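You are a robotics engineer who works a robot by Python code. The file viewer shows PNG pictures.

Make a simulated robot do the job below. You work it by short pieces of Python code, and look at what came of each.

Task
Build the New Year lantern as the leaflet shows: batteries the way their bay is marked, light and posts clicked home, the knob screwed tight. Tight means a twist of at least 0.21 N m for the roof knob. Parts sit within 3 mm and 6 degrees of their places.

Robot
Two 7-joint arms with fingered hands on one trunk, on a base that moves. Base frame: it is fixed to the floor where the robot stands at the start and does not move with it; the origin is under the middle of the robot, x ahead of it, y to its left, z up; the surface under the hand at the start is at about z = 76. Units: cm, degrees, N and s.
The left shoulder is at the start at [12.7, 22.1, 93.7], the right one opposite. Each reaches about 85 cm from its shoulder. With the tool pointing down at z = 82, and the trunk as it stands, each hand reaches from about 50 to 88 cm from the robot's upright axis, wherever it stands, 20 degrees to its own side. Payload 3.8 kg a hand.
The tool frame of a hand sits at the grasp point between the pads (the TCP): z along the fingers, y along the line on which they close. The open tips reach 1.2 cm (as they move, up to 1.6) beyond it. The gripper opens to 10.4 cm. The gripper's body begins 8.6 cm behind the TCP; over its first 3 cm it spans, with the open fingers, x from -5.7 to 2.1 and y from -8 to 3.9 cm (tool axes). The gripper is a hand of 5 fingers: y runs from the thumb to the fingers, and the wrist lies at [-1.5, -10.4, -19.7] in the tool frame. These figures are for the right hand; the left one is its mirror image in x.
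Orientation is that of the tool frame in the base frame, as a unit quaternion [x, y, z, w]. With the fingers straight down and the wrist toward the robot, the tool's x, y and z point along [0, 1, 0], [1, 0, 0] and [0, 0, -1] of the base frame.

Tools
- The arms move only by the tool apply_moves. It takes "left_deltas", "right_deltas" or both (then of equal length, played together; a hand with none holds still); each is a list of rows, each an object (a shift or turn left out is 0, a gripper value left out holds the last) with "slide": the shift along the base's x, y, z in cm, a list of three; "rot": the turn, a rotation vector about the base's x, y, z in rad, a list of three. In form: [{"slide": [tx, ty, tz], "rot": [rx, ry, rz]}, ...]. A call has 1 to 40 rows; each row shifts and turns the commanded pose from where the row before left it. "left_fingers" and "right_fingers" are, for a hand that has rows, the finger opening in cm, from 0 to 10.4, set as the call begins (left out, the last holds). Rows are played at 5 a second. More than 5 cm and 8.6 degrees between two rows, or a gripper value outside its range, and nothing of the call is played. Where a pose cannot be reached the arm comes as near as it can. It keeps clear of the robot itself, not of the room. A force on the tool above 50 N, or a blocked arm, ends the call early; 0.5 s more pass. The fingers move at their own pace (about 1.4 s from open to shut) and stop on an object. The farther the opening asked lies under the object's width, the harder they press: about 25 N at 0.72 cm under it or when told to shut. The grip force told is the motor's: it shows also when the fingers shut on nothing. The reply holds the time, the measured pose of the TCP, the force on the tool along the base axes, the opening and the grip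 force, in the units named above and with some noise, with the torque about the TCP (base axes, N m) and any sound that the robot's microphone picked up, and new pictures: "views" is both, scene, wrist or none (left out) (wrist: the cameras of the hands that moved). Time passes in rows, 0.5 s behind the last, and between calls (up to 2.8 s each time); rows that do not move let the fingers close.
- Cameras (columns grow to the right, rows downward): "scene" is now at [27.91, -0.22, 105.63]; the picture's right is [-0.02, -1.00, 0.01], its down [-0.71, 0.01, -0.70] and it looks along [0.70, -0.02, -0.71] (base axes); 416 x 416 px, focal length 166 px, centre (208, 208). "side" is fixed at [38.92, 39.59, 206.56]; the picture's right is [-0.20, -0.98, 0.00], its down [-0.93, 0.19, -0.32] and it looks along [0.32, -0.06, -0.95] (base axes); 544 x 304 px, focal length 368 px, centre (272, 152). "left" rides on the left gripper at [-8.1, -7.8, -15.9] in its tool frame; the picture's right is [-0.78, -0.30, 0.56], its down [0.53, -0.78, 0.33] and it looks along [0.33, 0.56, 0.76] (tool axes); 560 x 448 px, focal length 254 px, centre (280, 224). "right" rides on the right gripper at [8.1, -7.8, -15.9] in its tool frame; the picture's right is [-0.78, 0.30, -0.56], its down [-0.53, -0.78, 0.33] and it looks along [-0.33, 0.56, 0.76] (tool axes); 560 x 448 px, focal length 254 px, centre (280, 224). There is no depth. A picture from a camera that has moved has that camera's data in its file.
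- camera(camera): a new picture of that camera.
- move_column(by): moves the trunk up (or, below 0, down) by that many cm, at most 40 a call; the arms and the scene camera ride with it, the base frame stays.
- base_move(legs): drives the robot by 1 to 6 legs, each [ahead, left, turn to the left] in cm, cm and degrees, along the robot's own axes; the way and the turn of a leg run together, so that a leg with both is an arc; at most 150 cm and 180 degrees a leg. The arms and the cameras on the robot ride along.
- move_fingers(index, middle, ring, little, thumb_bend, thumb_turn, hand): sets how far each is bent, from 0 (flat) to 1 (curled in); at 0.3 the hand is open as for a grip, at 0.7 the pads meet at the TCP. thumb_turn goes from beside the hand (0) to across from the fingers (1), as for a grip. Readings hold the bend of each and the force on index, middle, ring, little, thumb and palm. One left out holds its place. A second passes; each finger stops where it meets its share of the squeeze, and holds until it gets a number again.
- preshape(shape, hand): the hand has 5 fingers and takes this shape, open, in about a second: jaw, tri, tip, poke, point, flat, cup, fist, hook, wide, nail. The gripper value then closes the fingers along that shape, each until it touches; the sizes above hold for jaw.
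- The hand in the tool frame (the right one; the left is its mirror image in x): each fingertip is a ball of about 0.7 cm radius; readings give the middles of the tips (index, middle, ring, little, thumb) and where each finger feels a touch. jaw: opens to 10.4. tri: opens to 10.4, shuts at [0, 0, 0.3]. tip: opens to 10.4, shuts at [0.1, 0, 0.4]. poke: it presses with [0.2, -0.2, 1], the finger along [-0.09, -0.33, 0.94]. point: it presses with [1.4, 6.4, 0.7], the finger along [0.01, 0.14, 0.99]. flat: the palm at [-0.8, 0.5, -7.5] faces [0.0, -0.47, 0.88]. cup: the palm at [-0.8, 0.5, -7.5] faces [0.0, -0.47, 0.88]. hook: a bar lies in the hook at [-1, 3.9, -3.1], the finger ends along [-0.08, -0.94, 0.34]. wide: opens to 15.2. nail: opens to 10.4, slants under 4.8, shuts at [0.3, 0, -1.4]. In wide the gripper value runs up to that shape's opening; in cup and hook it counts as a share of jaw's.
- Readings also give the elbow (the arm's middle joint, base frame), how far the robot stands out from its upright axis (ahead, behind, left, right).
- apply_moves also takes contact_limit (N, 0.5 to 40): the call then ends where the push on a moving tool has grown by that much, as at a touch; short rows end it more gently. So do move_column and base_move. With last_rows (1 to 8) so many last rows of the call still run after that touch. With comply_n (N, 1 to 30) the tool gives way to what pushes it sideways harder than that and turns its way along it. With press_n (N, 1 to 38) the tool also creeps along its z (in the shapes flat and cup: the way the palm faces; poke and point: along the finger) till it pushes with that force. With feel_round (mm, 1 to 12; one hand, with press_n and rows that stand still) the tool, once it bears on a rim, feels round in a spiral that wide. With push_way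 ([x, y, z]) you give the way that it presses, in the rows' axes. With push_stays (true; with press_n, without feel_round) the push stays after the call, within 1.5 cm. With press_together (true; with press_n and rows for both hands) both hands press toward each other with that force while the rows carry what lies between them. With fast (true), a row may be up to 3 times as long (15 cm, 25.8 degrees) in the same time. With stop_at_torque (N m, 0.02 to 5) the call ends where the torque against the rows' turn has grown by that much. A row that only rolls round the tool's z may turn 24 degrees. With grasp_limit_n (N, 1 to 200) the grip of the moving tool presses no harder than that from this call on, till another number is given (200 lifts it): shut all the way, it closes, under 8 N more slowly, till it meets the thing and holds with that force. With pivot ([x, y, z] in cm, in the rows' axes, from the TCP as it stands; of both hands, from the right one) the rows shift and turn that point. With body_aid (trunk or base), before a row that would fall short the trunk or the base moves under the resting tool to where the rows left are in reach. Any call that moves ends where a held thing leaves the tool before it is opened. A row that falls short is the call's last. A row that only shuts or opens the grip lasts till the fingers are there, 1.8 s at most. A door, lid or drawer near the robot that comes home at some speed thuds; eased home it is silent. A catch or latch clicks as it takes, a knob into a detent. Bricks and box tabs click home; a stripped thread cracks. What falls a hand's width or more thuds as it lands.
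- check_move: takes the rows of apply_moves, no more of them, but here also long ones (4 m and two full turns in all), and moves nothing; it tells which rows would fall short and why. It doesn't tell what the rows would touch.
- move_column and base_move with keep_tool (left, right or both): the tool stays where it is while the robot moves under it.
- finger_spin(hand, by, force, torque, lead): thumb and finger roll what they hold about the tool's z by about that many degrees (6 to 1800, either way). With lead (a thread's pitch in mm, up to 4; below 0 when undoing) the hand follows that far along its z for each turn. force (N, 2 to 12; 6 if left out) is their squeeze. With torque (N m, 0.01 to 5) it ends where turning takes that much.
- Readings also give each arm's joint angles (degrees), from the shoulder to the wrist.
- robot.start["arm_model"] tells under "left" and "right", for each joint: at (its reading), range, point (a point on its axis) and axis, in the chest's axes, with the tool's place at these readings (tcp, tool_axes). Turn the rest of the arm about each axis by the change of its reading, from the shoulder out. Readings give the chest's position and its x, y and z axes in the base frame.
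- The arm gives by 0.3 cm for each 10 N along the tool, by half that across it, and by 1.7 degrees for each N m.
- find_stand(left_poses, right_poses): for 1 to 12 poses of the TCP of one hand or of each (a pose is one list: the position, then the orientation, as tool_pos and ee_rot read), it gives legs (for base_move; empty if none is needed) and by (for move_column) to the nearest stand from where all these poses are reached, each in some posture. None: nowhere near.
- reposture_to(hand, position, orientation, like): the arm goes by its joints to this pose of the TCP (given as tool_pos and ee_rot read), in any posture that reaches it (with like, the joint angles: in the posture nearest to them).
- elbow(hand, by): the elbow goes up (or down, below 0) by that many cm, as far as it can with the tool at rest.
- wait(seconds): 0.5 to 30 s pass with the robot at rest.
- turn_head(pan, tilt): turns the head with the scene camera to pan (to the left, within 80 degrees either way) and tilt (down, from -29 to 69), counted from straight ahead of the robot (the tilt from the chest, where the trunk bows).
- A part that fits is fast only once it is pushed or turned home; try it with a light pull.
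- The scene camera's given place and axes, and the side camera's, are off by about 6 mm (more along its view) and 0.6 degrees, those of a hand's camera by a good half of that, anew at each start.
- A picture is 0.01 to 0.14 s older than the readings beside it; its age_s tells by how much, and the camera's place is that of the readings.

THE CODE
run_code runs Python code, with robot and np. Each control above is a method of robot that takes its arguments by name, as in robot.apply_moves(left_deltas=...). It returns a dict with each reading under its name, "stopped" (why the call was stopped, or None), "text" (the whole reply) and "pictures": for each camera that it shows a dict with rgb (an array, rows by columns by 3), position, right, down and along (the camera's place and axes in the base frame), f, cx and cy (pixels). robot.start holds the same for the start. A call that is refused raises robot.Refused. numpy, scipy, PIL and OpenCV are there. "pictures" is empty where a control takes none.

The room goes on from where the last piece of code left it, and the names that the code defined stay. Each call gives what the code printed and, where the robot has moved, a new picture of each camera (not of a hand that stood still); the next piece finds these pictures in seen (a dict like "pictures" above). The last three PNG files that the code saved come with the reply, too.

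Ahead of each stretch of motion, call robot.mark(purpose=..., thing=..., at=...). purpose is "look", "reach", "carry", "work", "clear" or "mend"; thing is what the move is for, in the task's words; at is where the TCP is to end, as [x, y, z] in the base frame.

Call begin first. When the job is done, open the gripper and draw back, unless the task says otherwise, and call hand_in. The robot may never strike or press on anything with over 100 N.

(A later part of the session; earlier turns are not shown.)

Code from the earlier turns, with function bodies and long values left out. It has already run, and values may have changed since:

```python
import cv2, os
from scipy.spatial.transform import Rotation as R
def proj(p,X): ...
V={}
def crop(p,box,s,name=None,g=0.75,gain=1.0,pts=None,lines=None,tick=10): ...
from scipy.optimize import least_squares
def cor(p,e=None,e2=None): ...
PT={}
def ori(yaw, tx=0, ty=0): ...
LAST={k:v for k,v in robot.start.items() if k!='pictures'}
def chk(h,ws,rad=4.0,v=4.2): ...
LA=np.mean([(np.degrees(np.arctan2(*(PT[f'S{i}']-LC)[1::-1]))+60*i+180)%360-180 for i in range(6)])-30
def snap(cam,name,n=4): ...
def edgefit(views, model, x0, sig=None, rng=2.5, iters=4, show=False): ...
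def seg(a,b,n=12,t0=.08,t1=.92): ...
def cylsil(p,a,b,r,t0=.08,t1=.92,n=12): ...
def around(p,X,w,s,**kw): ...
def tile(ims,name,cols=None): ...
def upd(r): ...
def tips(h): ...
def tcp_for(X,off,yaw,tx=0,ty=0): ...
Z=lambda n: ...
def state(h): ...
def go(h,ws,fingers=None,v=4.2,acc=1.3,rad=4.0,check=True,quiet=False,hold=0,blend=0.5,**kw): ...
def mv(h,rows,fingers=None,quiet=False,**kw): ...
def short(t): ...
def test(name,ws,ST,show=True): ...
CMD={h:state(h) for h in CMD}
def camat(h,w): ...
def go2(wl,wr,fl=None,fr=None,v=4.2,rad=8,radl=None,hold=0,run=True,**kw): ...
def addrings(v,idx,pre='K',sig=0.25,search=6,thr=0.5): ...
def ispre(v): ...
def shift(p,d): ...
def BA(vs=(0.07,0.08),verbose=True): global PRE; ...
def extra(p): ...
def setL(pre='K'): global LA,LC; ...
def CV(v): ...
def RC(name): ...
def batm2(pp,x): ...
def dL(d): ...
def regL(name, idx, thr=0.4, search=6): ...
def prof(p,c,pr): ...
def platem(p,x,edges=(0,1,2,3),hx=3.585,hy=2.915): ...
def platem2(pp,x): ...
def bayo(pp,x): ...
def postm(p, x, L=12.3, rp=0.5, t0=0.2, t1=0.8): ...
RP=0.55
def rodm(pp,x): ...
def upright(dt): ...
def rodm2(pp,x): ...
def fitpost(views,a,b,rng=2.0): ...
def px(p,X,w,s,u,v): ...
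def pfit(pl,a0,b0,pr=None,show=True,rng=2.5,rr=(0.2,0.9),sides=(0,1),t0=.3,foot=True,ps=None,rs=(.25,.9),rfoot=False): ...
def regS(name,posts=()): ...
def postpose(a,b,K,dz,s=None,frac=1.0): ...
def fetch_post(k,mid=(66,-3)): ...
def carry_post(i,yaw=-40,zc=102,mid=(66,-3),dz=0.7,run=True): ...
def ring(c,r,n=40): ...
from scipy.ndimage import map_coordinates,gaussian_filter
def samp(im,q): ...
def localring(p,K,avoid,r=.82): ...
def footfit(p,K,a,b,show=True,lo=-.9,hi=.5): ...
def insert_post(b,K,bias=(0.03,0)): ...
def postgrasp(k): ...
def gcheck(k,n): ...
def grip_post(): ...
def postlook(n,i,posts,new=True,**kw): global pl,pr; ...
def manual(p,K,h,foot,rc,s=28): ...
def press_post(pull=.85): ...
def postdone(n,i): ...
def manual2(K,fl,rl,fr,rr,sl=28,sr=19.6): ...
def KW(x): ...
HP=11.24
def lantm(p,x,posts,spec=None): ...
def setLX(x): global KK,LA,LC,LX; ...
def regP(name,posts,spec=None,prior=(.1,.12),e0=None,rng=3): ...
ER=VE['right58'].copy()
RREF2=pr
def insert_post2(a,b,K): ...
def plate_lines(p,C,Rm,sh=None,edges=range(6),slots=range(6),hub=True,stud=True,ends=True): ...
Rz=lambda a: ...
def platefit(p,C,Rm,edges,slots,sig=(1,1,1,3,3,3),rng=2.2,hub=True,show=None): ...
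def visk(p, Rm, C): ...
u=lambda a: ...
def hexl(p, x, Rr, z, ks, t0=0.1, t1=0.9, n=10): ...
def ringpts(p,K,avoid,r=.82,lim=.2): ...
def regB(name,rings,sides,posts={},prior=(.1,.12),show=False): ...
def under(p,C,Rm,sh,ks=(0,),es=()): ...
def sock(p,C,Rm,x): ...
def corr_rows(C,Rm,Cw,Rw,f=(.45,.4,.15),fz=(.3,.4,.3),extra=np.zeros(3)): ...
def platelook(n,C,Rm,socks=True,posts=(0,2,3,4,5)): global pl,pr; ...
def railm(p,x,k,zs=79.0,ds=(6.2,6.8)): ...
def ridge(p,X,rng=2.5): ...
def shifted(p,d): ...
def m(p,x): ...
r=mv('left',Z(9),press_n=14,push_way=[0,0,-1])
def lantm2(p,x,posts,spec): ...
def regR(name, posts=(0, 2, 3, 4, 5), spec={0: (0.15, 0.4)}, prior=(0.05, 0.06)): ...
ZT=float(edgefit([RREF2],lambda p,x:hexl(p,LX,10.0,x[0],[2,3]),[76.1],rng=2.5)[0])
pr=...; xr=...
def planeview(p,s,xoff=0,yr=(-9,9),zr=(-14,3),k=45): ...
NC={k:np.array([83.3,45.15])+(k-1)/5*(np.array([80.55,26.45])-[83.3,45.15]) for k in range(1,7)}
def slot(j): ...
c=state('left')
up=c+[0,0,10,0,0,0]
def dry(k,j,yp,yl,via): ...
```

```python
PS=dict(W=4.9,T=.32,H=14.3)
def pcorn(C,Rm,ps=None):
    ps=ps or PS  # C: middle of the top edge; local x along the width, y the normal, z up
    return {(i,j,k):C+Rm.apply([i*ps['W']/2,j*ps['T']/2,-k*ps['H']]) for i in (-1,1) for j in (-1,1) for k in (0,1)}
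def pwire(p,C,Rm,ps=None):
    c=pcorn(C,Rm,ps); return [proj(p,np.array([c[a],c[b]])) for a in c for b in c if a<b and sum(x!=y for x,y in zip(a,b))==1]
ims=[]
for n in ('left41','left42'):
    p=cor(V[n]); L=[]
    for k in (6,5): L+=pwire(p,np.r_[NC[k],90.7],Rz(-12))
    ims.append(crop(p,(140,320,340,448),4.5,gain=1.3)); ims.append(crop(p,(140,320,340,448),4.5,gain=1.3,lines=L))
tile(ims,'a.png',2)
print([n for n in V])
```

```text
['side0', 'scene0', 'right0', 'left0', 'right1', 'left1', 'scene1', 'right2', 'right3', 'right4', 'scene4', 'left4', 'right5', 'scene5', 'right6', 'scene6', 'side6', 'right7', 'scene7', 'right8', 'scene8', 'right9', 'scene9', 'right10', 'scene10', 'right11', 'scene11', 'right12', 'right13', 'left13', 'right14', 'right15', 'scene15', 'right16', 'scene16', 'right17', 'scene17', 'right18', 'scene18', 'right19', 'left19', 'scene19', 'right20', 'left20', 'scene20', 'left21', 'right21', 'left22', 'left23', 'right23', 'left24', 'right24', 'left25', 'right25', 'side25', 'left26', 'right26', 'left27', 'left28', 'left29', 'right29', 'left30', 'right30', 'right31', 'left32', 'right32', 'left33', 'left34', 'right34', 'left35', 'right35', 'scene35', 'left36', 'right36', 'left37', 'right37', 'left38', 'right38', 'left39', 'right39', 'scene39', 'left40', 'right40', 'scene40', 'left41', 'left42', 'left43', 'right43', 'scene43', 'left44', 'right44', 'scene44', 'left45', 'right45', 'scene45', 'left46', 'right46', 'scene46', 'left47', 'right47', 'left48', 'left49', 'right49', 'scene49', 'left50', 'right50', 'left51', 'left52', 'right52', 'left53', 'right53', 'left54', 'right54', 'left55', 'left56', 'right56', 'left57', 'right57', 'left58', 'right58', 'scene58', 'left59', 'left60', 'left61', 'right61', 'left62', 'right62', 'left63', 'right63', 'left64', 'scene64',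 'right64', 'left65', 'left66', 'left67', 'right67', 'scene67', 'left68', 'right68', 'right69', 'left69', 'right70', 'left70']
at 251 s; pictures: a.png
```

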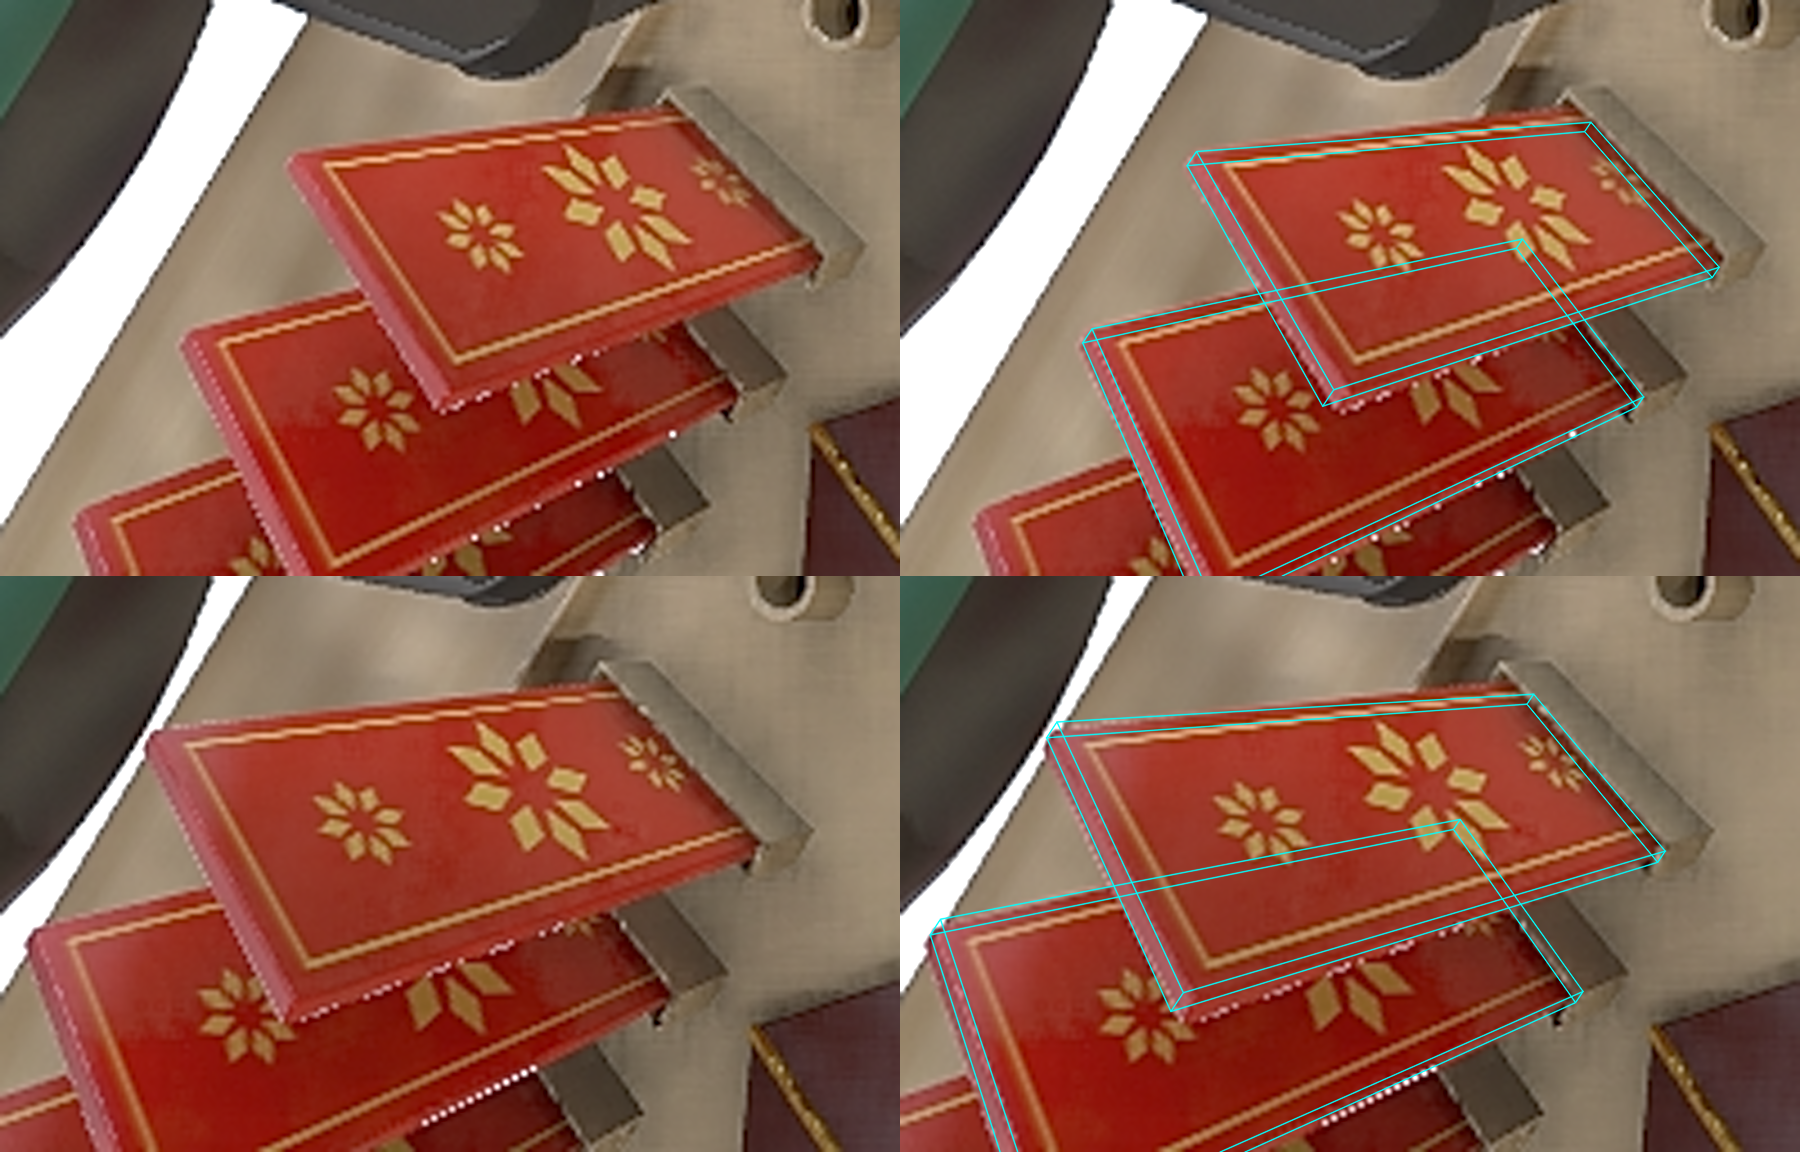

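```python
def psil(p,C,Rm,ps=None,t1=.8,top=True,bottom=False,t0=.04,n=14,sides=(-1,1)):
    # silhouette edges of the panel box
    ps=ps or PS; c=pcorn(C,Rm,ps); v=Rm.inv().apply(p['position']-C); j=1 if v[1]>0 else -1; L=[]
    for i in sides:
        jj=-j if v[0]*i>ps['W']/2 else j
        L.append(proj(p,seg(c[i,jj,0],c[i,jj,1],n,t0,t1)))
    if top: jj=-j if v[2]>0 else j; L.append(proj(p,seg(c[-1,jj,0],c[1,jj,0],10,.1,.9)))
    if bottom: jj=j if v[2]>-ps['H'] else -j; L.append(proj(p,seg(c[-1,jj,1],c[1,jj,1],10,.1,.9)))
    return L
def pbord(p,C,Rm,ps=None,t0=.05,t1=.75,top=True,bottom=False,n=14,sides=(-1,1)):
    ps=ps or PS; v=Rm.inv().apply(p['position']-C); j=1 if v[1]>0 else -1
    P=lambda i,z:C+Rm.apply([i*ps['bx'],j*ps['T']/2,-z]); L=[seg(P(i,ps['bz']),P(i,ps['H']-ps['bz']),n,t0,t1) for i in sides]
    if top: L.append(seg(P(-1,ps['bz']),P(1,ps['bz']),8,.12,.88))
    if bottom: L.append(seg(P(-1,ps['H']-ps['bz']),P(1,ps['H']-ps['bz']),8,.12,.88))
    return [proj(p,X) for X in L]
def mixfit(views,model,x0,sig,rng=2.5,iters=5,quiet=False):
    # model(p,x)->(edges,ridges); the prior stays quadratic
    x=np.array(x0,float); x00=x.copy(); ims=[gaussian_filter(p['f32'],(.5,.5,0)) for p in views]; sig=np.array(sig,float)
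    for it in range(iters):
        tg=[]; rr=max(rng*.7**it,1.0)
        for p,im in zip(views,ims):
            E,Rg=model(p,x); Ls=E+Rg; pts=np.vstack(Ls); isr=np.concatenate([np.full(len(L),k>=len(E)) for k,L in enumerate(Ls)])
            tan=np.vstack([np.gradient(L,axis=0) for L in Ls]); tan/=np.linalg.norm(tan,axis=1)[:,None]+1e-9; n=np.stack([-tan[:,1],tan[:,0]],1)
            t=np.arange(-rr-1.2,rr+1.21,.1); prof=0
            for dt in (-1,0,1):
                q=pts[:,None]+t[None,:,None]*n[:,None]+dt*tan[:,None]
                prof=prof+np.stack([map_coordinates(im[...,c],[q[...,1]-.5,q[...,0]-.5],order=3,mode='nearest',prefilter=False) for c in range(3)],-1)/3
            ge=np.linalg.norm(prof[:,17:-7]-prof[:,7:-17],axis=-1); G=prof[...,1]; gr=G[:,12:-12]-np.maximum(G[:,:-24],G[:,24:])*.5-np.minimum(G[:,:-24],G[:,24:])*.5; gr=gr*3
            g=np.where(isr[:,None],gr,ge); tt=t[12:-12]; k=g.argmax(1); gm=g.max(1)
            ok=(k>0)&(k<len(tt)-1)&(gm>5)&(pts[:,0]>2)&(pts[:,1]>2)&(pts[:,0]<im.shape[1]-2)&(pts[:,1]<im.shape[0]-2)
            tg.append((pts+tt[k][:,None]*n,n,ok*np.minimum(gm/20,1)))
        def res(x): return np.concatenate([np.sum((np.vstack(sum(model(p,x),[]))-a)*n,1)*w for p,(a,n,w) in zip(views,tg)])
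        for irls in range(3):
            r0=res(x); wt=1/np.sqrt(1+(r0/(.35*max(1,rr/1.2 if irls==0 else 1)))**2)
            x=least_squares(lambda x:np.r_[res(x)*wt,(x-x00)/sig*.8],x,max_nfev=6).x
    r0=res(x)
    if not quiet: print('fit',x,'med',np.median(np.abs(r0[r0!=0])).round(2),'n',int((r0!=0).sum()))
    return x
PS.update(W=5.0,T=.35,bx=2.1,bz=.5)
def PR(a,tx=0,ty=0): return Rz(a)*R.from_euler('xy',[tx,ty],degrees=True)
vs=[cor(V[n]) for n in ('left41','left42','left48','left33','left34')]
ims=[crop(p,(proj(p,np.r_[NC[6],86])[0]-100,proj(p,np.r_[NC[6],86])[1]-60,proj(p,np.r_[NC[6],86])[0]+100,proj(p,np.r_[NC[6],86])[1]+60),3,gain=1.3,lines=pwire(p,np.r_[NC[6],90.6],Rz(-9))) for p in vs]
tile(ims,'a.png',3)
```

```text
at 251 s; pictures: a.png
```

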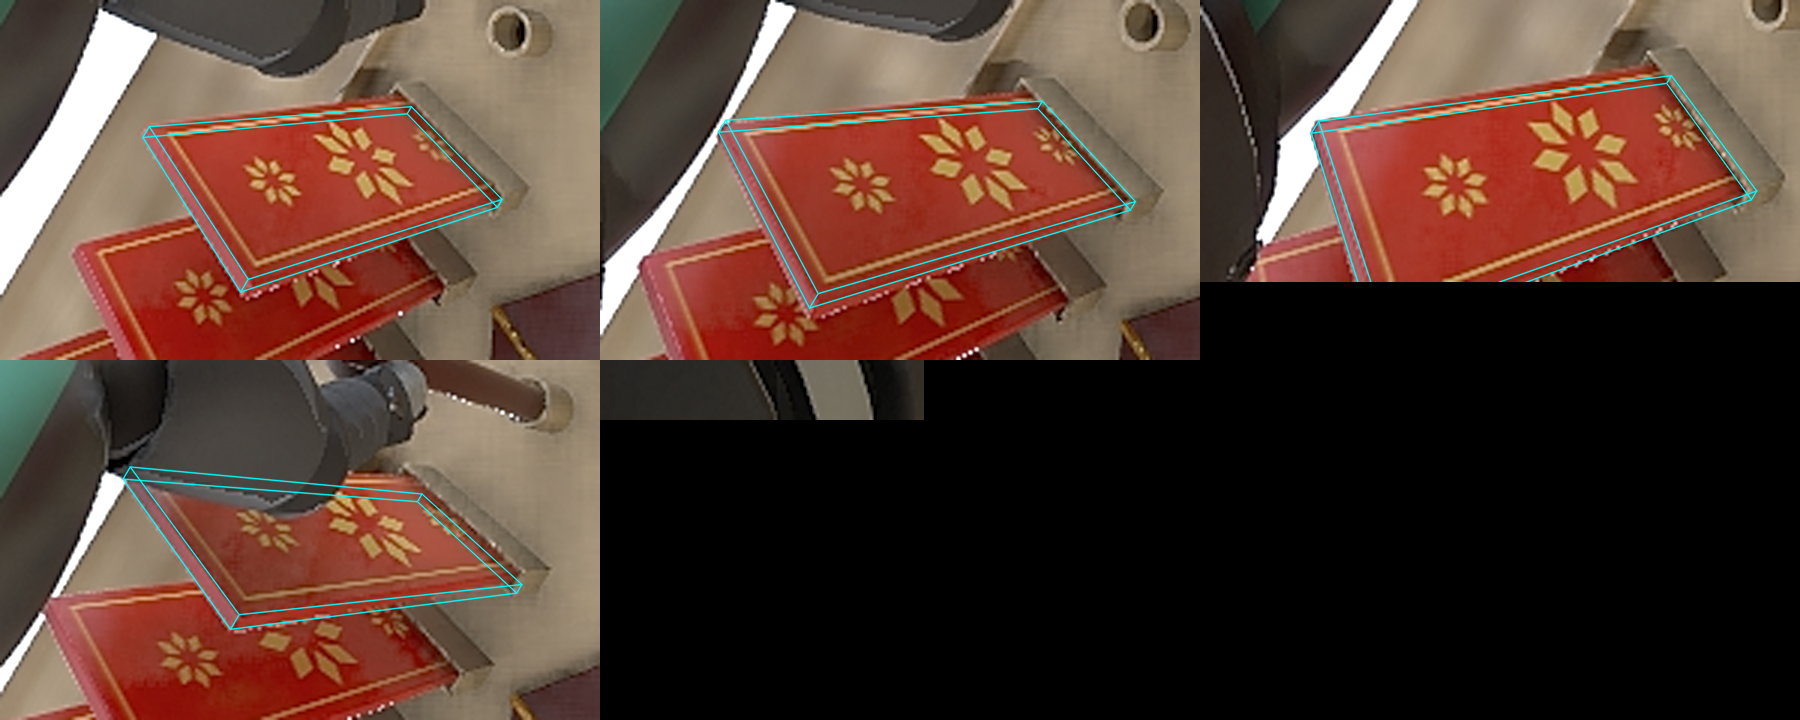

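```python
vs=vs[:3]
o=np.array([140,320]); obs=[(0,[(327,165),(458,362),(688,117),(812,243)]),(1,[(187,169),(308,392),(618,117),(748,252)])]
def f(x):
    C=x[:3]; Rm=PR(x[3],x[4],0); r=[]
    for i,q in obs:
        X=[C+Rm.apply([sx*x[5],-.17,-z]) for sx,z in ((1,.5),(-1,.5),(1,x[6]),(-1,x[6]))]
        r.append((proj(vs[i],np.array(X))-(np.array(q)/4.5+o)).ravel())
    return np.r_[np.concatenate(r),(x[2]-90.6)/.1,(x[3]+9)/1]
s=least_squares(f,np.r_[NC[6],90.6,-9,0,2.2,12.5]); print(s.x,s.fun.round(1))
def m(p,x):
    ps=dict(PS); ps.update(W=x[6],T=x[7],bx=x[8],bz=x[9]); C=x[:3]; Rm=PR(*x[3:6])
    return psil(p,C,Rm,ps),pbord(p,C,Rm,ps)
x=mixfit(vs,m,np.r_[s.x[:5],0,2*s.x[5]+.8,.35,s.x[5],.5],sig=[.5,.5,.1,1,2,.3,.3,.1,.3,.2],rng=3)
tile([crop(p,(proj(p,np.r_[NC[6],86])[0]-90,proj(p,np.r_[NC[6],86])[1]-55,proj(p,np.r_[NC[6],86])[0]+90,proj(p,np.r_[NC[6],86])[1]+55),5,gain=1.3,lines=sum(m(p,x),[])) for p in vs],'a.png',2)
```

```text
[80.46 26.49 90.65 -8.89 -2.56  2.19 13.02] [-0.7  0.9 -0.6  0.9 -0.9  0.5 -1.1  0.3  0.4 -0.8  1.  -0.6  1.3 -0.5  0.4 -0.4  0.5  0.1]
fit [80.45 26.47 90.62 -8.73 -2.51 -0.07  5.19  0.44  2.17  0.45] med 0.21 n 170
at 251 s; pictures: a.png
```

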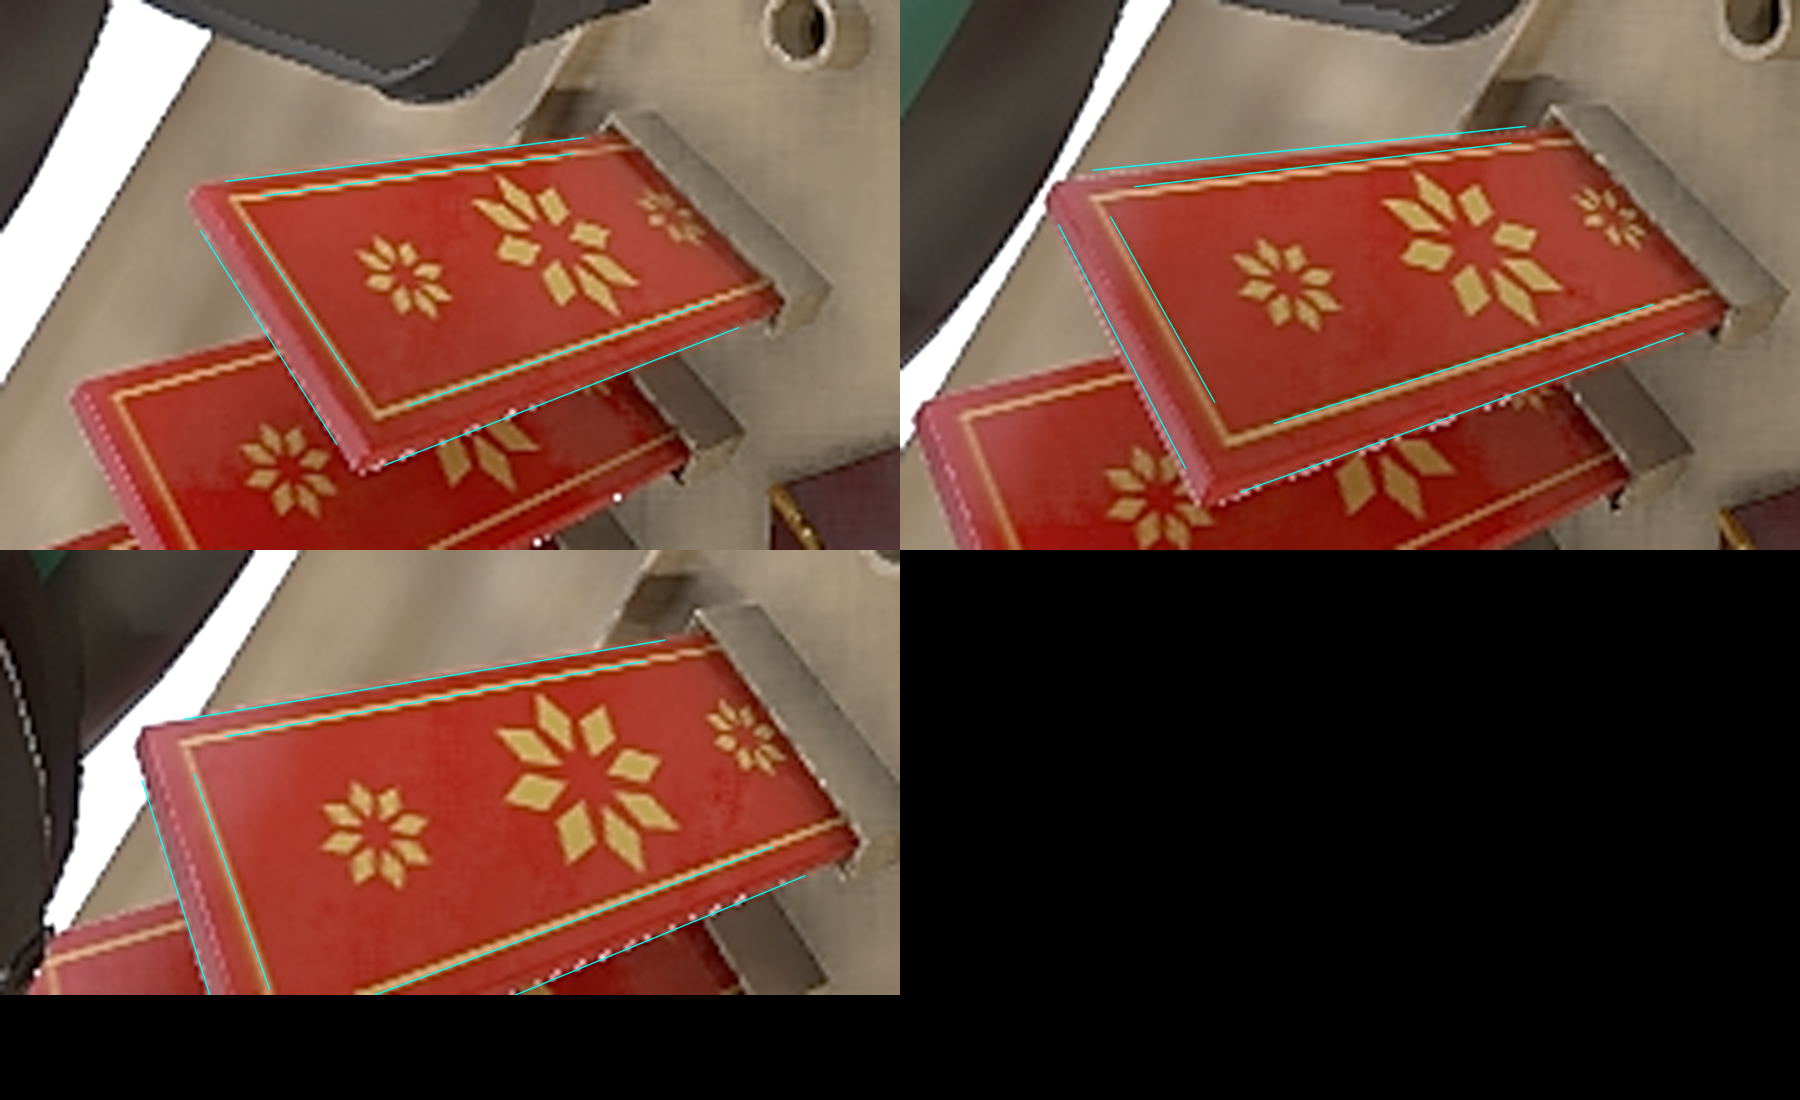

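```python
PS.update(W=5.15,T=.4,bx=2.17,bz=.45,H=14.3); NA=-8.8
c=CMD['left'].copy(); 
robot.mark(purpose='clear',thing='top plate',at=[float(c[0]),float(c[1]),101.5])
r=mv('left',[[0,0,.35],[0,0,.05],[0,0,0]],fingers=4.4,quiet=True); print(LAST['left_grip_width'],LAST['left_finger forces'])
c=CMD['left'].copy()
N=np.array([80.45,26.47,90.62]); YP=NA-90; NL=(-4.0,0)
g=tcp_for(N-[0,0,.52],[-.08,0,.35],YP,*NL)
r=go('left',[np.r_[c[:2],101.5,c[3:]],(52,-10,102,-52,0,0)],rad=[1.5],v=4.2,acc=1.0,quiet=True)
robot.mark(purpose='reach',thing='panel',at=list(map(float,g[:3])))
r=upd(robot.preshape(shape='tip',hand='left'))
r=go('left',[g+[-2,-2,8,0,0,0],g+[0,0,2.3,0,0,0]],fingers=2.0,rad=[4],v=4.6,acc=1.0,hold=3,blend=0); print(LAST['left_fingertips'])
pl=snap('left','left71')
crop(pl,(160,160,460,448),3.5,gain=1.3,lines=pwire(pl,N,PR(NA,-2.5)),pts=proj(pl,tips('left')[[0,4]]),name='a.png');
```

```text
3.76 [0.0, 0.9, 0.0, 0.0, 4.5, 0.0]
err [ 0.25  0.27 -0.53  0.14 -0.1   0.29]
left [ 80.78  26.75  92.22 -98.66  -4.1    0.29] F [0.3, -0.5, -0.5] mean [0.42, -0.22, -0.1] T [-0.02, 0.0, 0.04] w 1.92 g 0.1 ff [0.1, 0.0, 0.1, 0.0, 0.0, 0.1] 
   q [96.5, 85.3, -77.9, 47.4, 126.4, -93.5, -87.6] elb [51.25, 39.76, 108.89] touch None
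t 259.7 stopped None 
[[0.01, 1.64, 0.45], [0.88, -0.4, -4.72], [2.46, -0.75, -5.51], [3.63, -0.86, -6.13], [0.02, -1.88, 0.34]]
a.png origin 160 160 scale 3.5
at 260 s; pictures: scene, left, side, a.png
```

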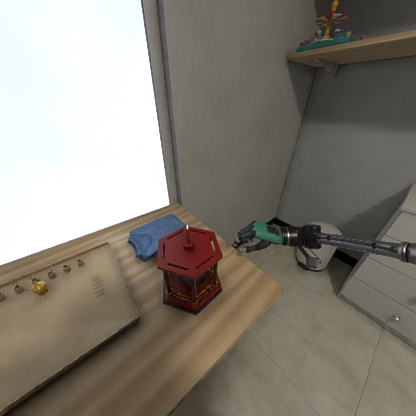

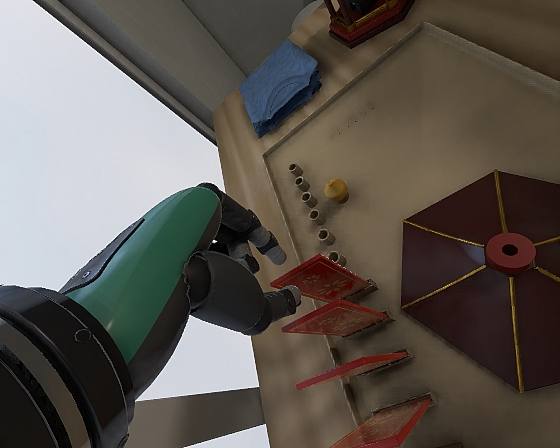

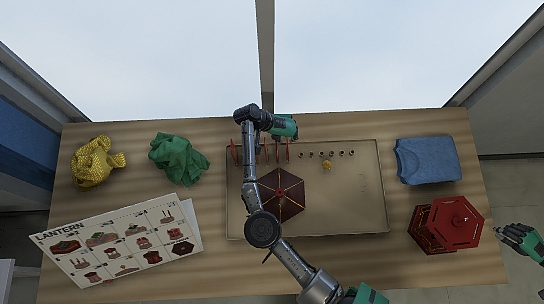

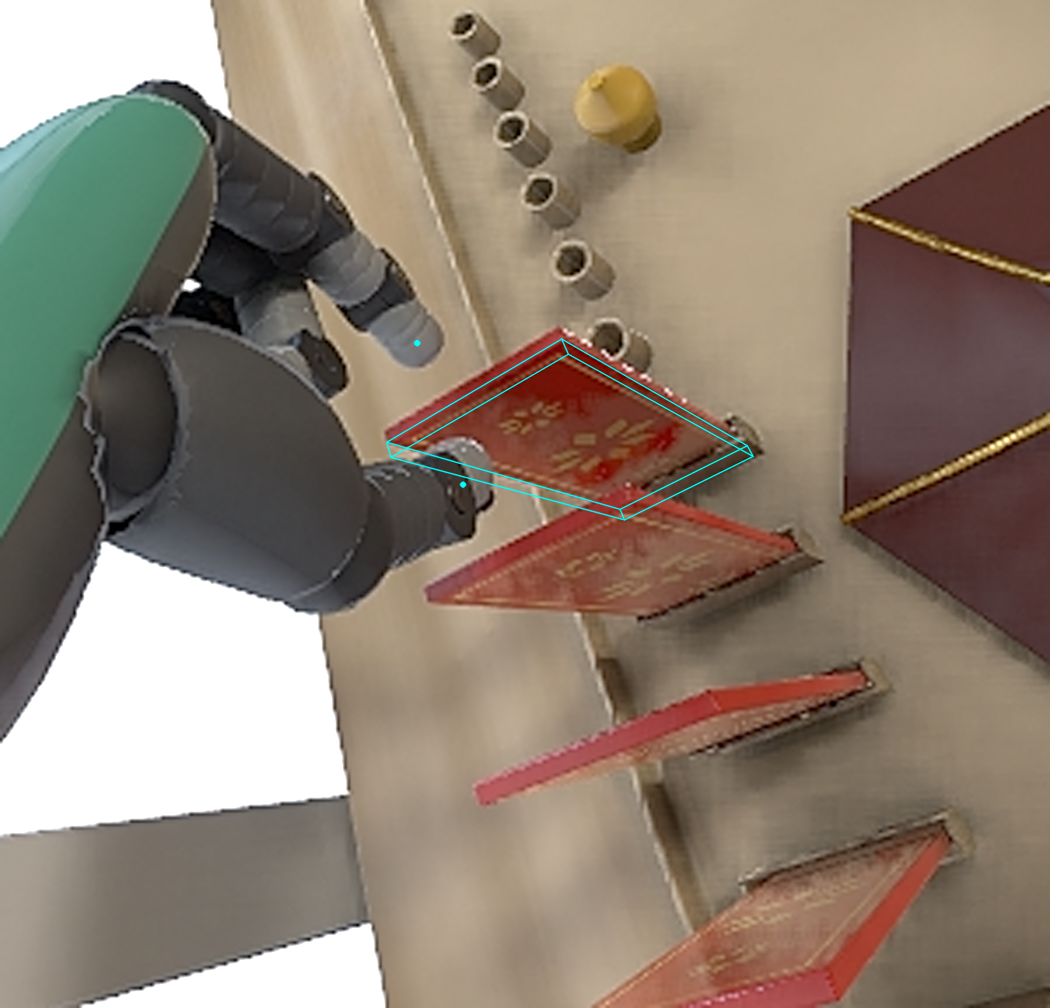

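```python
def ptop(p,C,Rm,ps=None,t=(.1,.9)):
    c=pcorn(C,Rm,ps); return [proj(p,seg(c[-1,j,0],c[1,j,0],10,*t)) for j in (-1,1)]+[proj(p,seg(c[i,-1,0],c[i,1,0],3,.25,.75)) for i in (-1,1)]
def rackfit(p,N,lean=-2.5,t1=.8,sides=(-1,1),rng=4,sig=(.4,.4,.08,.5,1.5,.2)):
    def m(p,x):
        C=x[:3]; Rm=PR(*x[3:6]); return psil(p,C,Rm,t1=t1,sides=sides)+ptop(p,C,Rm)[2:],pbord(p,C,Rm,t1=t1-.05,sides=sides)
    x=mixfit([p],m,np.r_[N,NA,lean,0],sig=sig,rng=rng); return x,sum(m(p,x),[])
x6,L6=rackfit(pl,N+[0,-.25,0],sides=(-1,),rng=2.5)
x5,L5=rackfit(pl,N+[.58,3.55,0],rng=3)
def m(p,x):
    C=x[:3]; Rm=PR(*x[3:6]); c=pcorn(C,Rm); return ptop(p,C,Rm)+[proj(p,seg(c[-1,j,0],c[-1,j,1],12,.05,.8)) for j in (-1,1)],[]
x4=mixfit([pl],m,np.r_[N+[1.16,7.3,0],NA,-2.5,0],sig=(.4,.4,.08,.5,1.5,.2),rng=4)
crop(pl,(250,230,430,410),5.5,gain=1.3,lines=L6+L5+m(pl,x4)[0],pts=proj(pl,tips('left')[[0,4]]),name='a.png');
```

```text
fit [80.39 26.16 90.61 -8.81 -2.62 -0.01] med 0.18 n 48
fit [80.97 29.94 90.61 -9.03 -2.66 -0.02] med 0.12 n 75
fit [81.57 33.74 90.62 -8.88 -2.5  -0.  ] med 0.15 n 42
a.png origin 250 230 scale 5.5
at 260 s; pictures: a.png
```

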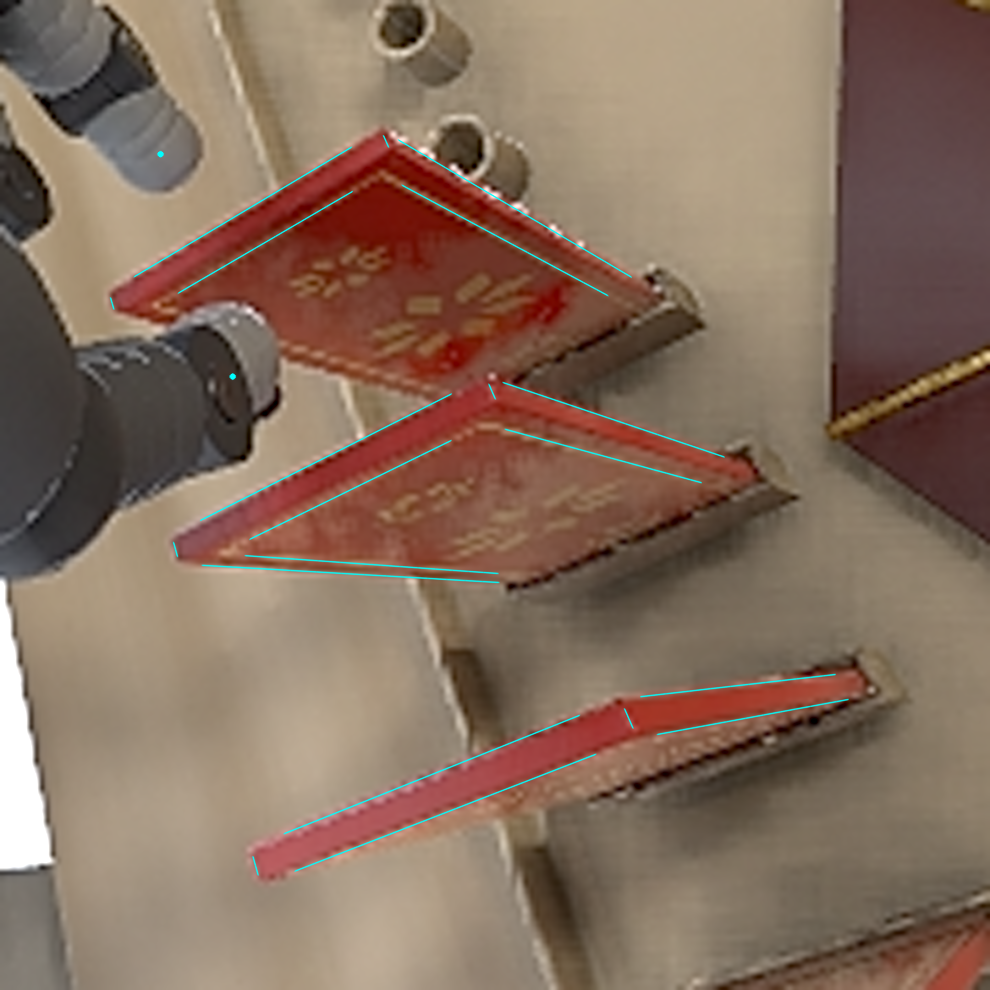

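```python
N6=np.array([80.40,26.2,90.7]); s=state('left'); err=s-CMD['left']
g=tcp_for(N6-[0,.02,.55],[-.08,-.05,.35],YP,*NL); d=g-s; print(d)
d[:3]+=err[:3]*.4; d[3:]=0
r=go('left',[CMD['left']+d*[1,1,.3,0,0,0],CMD['left']+d],rad=[.4],v=1.0,acc=.5,hold=3,blend=0,contact_limit=3)
pl=snap('left','left72'); x6,L6=rackfit(pl,N6,sides=(-1,),rng=3)
s=state('left'); print('top in tool',ori(*s[3:]).inv().apply(x6[:3]-s[:3]),LAST['left_fingertips'])
crop(pl,(230,210,410,390),5.5,gain=1.3,lines=L6,pts=proj(pl,tips('left')[[0,4]]),name='a.png');
```

```text
[-0.31 -0.61 -1.72 -0.14  0.1  -0.29]
err [-0.01  0.2  -0.53  0.1  -0.11  0.28]
left [ 80.32  26.18  90.29 -98.7   -4.11   0.28] F [-0.3, -0.1, -0.1] mean [0.05, -0.06, -0.1] T [0.0, 0.01, 0.03] w 1.92 g 0.0 ff [0.0, 0.0, 0.0, 0.0, 0.0, 0.1] 
   q [93.3, 86.7, -79.3, 50.6, 129.4, -89.7, -88.3] elb [50.64, 40.83, 108.8] touch None
t 261.5 stopped None 
fit [80.31 26.19 90.69 -8.83 -2.84 -0.  ] med 0.1 n 45
top in tool [-0.    0.02 -0.41] [[0.01, 1.64, 0.45], [0.88, -0.4, -4.72], [2.46, -0.75, -5.51], [3.63, -0.86, -6.13], [0.02, -1.88, 0.34]]
a.png origin 230 210 scale 5.5
at 262 s; pictures: scene, left, side, a.png
```

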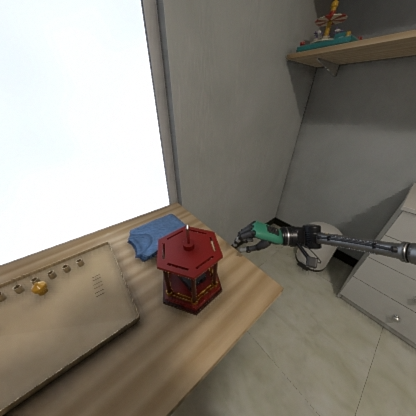

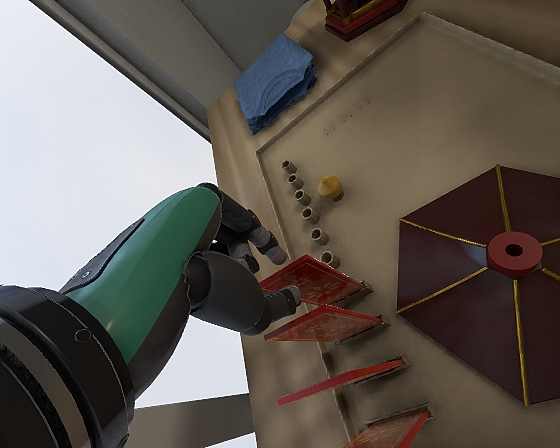

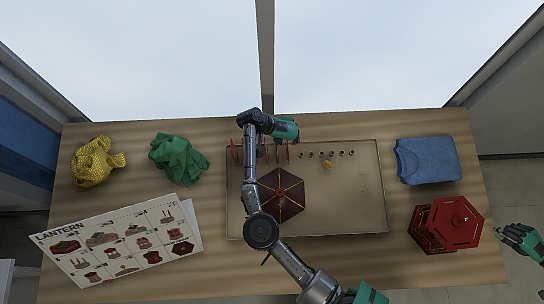

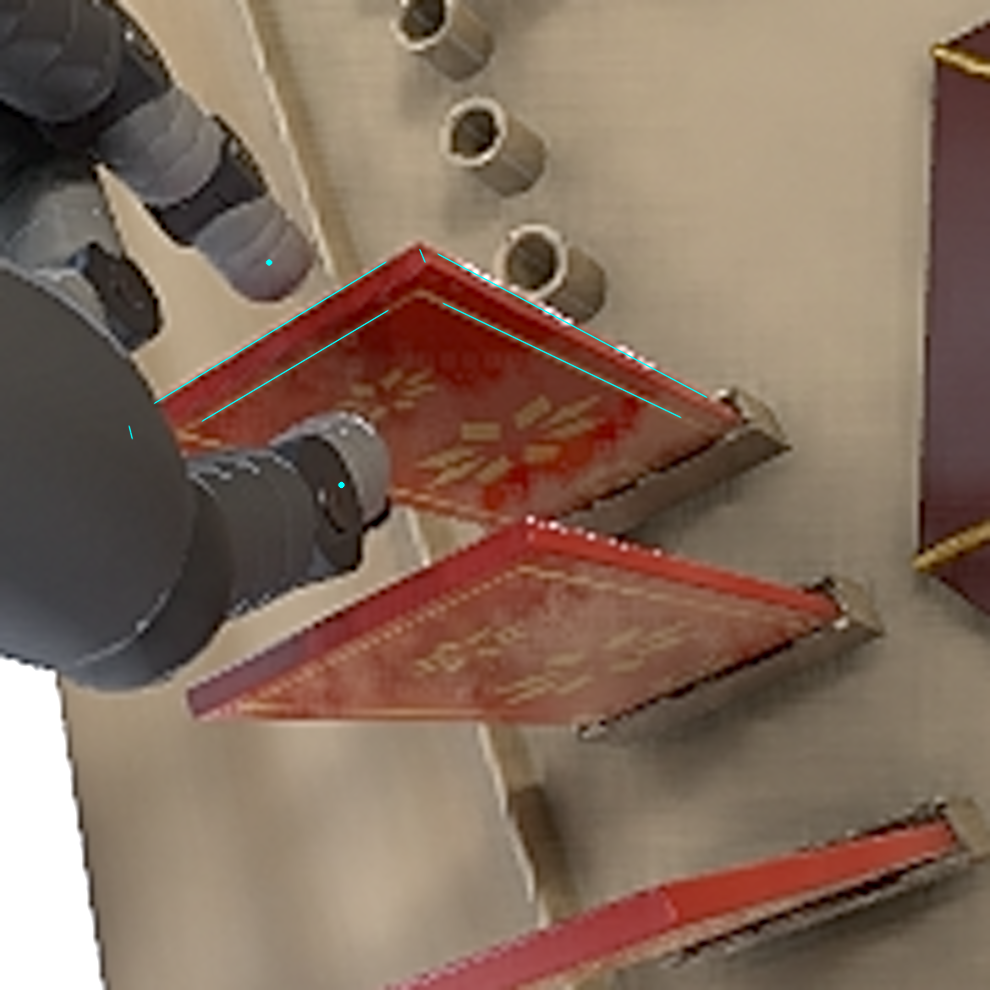

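```python
CMD['left']=CMD['left']+np.array([.05,.22,-.53,.1,-.1,.28])
r=mv('left',[[0,0,.18],[0,0,0],[0,0,0],[0,0,0],[0,0,0]],fingers=0,grasp_limit_n=12); print(LAST['left_fingertips'])
pl=snap('left','left73'); x6,L6=rackfit(pl,N6,sides=(-1,),rng=3)
s=state('left'); print('top in tool',ori(*s[3:]).inv().apply(x6[:3]-s[:3]))
crop(pl,(230,210,410,390),4,gain=1.3,lines=L6,pts=proj(pl,tips('left')[[0,4]]),name='a.png');
S,a=slot(0); c=CMD['left']
chk('left',[c+[0,0,5,0,0,0],(74,16,103,-110,*NL),(62,-8,107.5,-160,*NL),(S[0],S[1],107.5,a-180,*NL),(S[0],S[1],92.3,a-180,*NL)],rad=[3,10,10,1])
```

```text
left [ 80.47  26.18  90.52 -98.66  -4.09   0.29] F [0.3, 0.6, -0.1] mean [0.01, -0.04, 0.39] T [-0.02, 0.0, 0.0] w 0.27 g 11.7 ff [11.2, 0.1, 0.0, 0.0, 11.0, 0.0] 
   q [93.6, 86.6, -79.0, 50.4, 129.1, -90.0, -88.0] elb [50.64, 40.83, 108.8] touch [[-0.16, 0.33, 0.23], None, None, None, [-0.01, -0.11, 0.28]]
t 263.0 stopped None 
[[-0.12, 0.7, 0.37], [0.92, -0.43, -5.04], [2.49, -0.68, -5.74], [3.56, -0.77, -6.45], [0.02, -0.73, 0.21]]
fit [80.47 26.   90.71 -8.92 -1.63 -0.04] med 0.17 n 43
top in tool [ 0.03  0.19 -0.17]
a.png origin 230 210 scale 4
19 rows: every row is in reach
at 263 s; pictures: scene, left, side, a.png
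```

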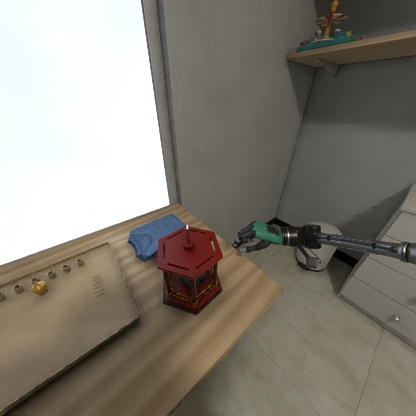

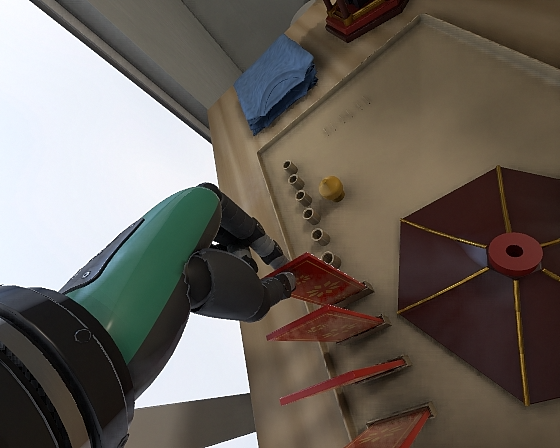

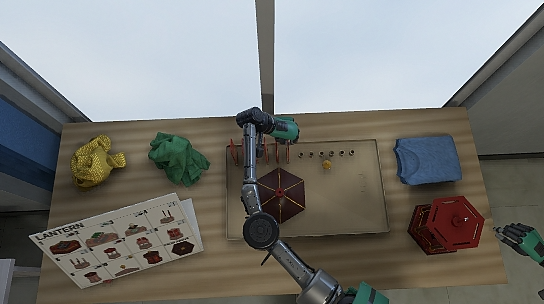

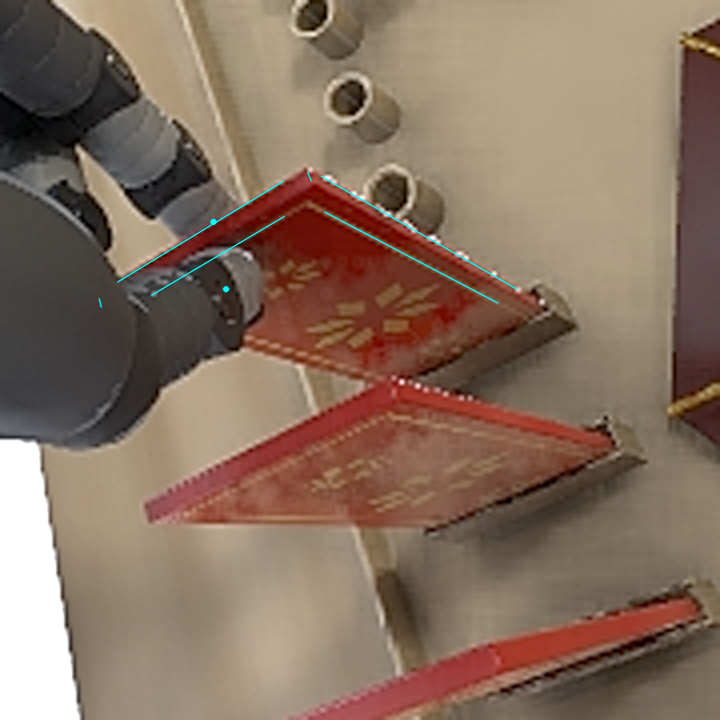

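```python
PCt=np.array([0.0,0.08,-.17]); 
w=tcp_for([S[0],S[1],91.5+.9+14.4],PCt,a-180,*NL); c=CMD['left'].copy()
robot.mark(purpose='carry',thing='panel',at=[float(w[0]),float(w[1]),92.7])
r=go('left',[c+[0,0,6,0,0,0],(74,16,103,-110,*NL),(62,-8,108,-160,*NL),w+[0,0,1,0,0,0],w],rad=[3,10,10,.8],v=4.2,acc=.8,hold=3,blend=0)
pl=snap('left','left74'); snap('right','right74'); ps=snap('scene','scene74')
s=state('left'); C=s[:3]+ori(*s[3:]).apply(PCt); Rm=PR(s[3]+90)
crop(pl,(230,170,480,448),4,gain=1.4,lines=pwire(pl,C,Rm)+plate_lines(pl,np.r_[LX[:2],91.5],Rz(LA-30)),name='a.png');
```

```text
err [-0.16 -0.06  0.18  0.01 -0.12  0.14]
left [  50.06  -19.98  106.81 -185.49   -4.12    0.14] F [-0.2, -0.4, -0.4] mean [-0.2, -0.21, -0.03] T [0.0, 0.0, -0.04] w 0.11 g 11.6 ff [11.3, 0.1, 0.0, 0.0, 11.3, 0.0] 
   q [123.4, 13.3, -104.7, 38.2, 151.1, -114.1, -102.3] elb [48.31, 6.73, 119.05] touch [[-0.05, 0.19, 0.33], None, None, None, [-0.02, -0.2, 0.32]]
t 267.9 stopped None 
a.png origin 230 170 scale 4
at 268 s; pictures: scene, left, side, a.png
```

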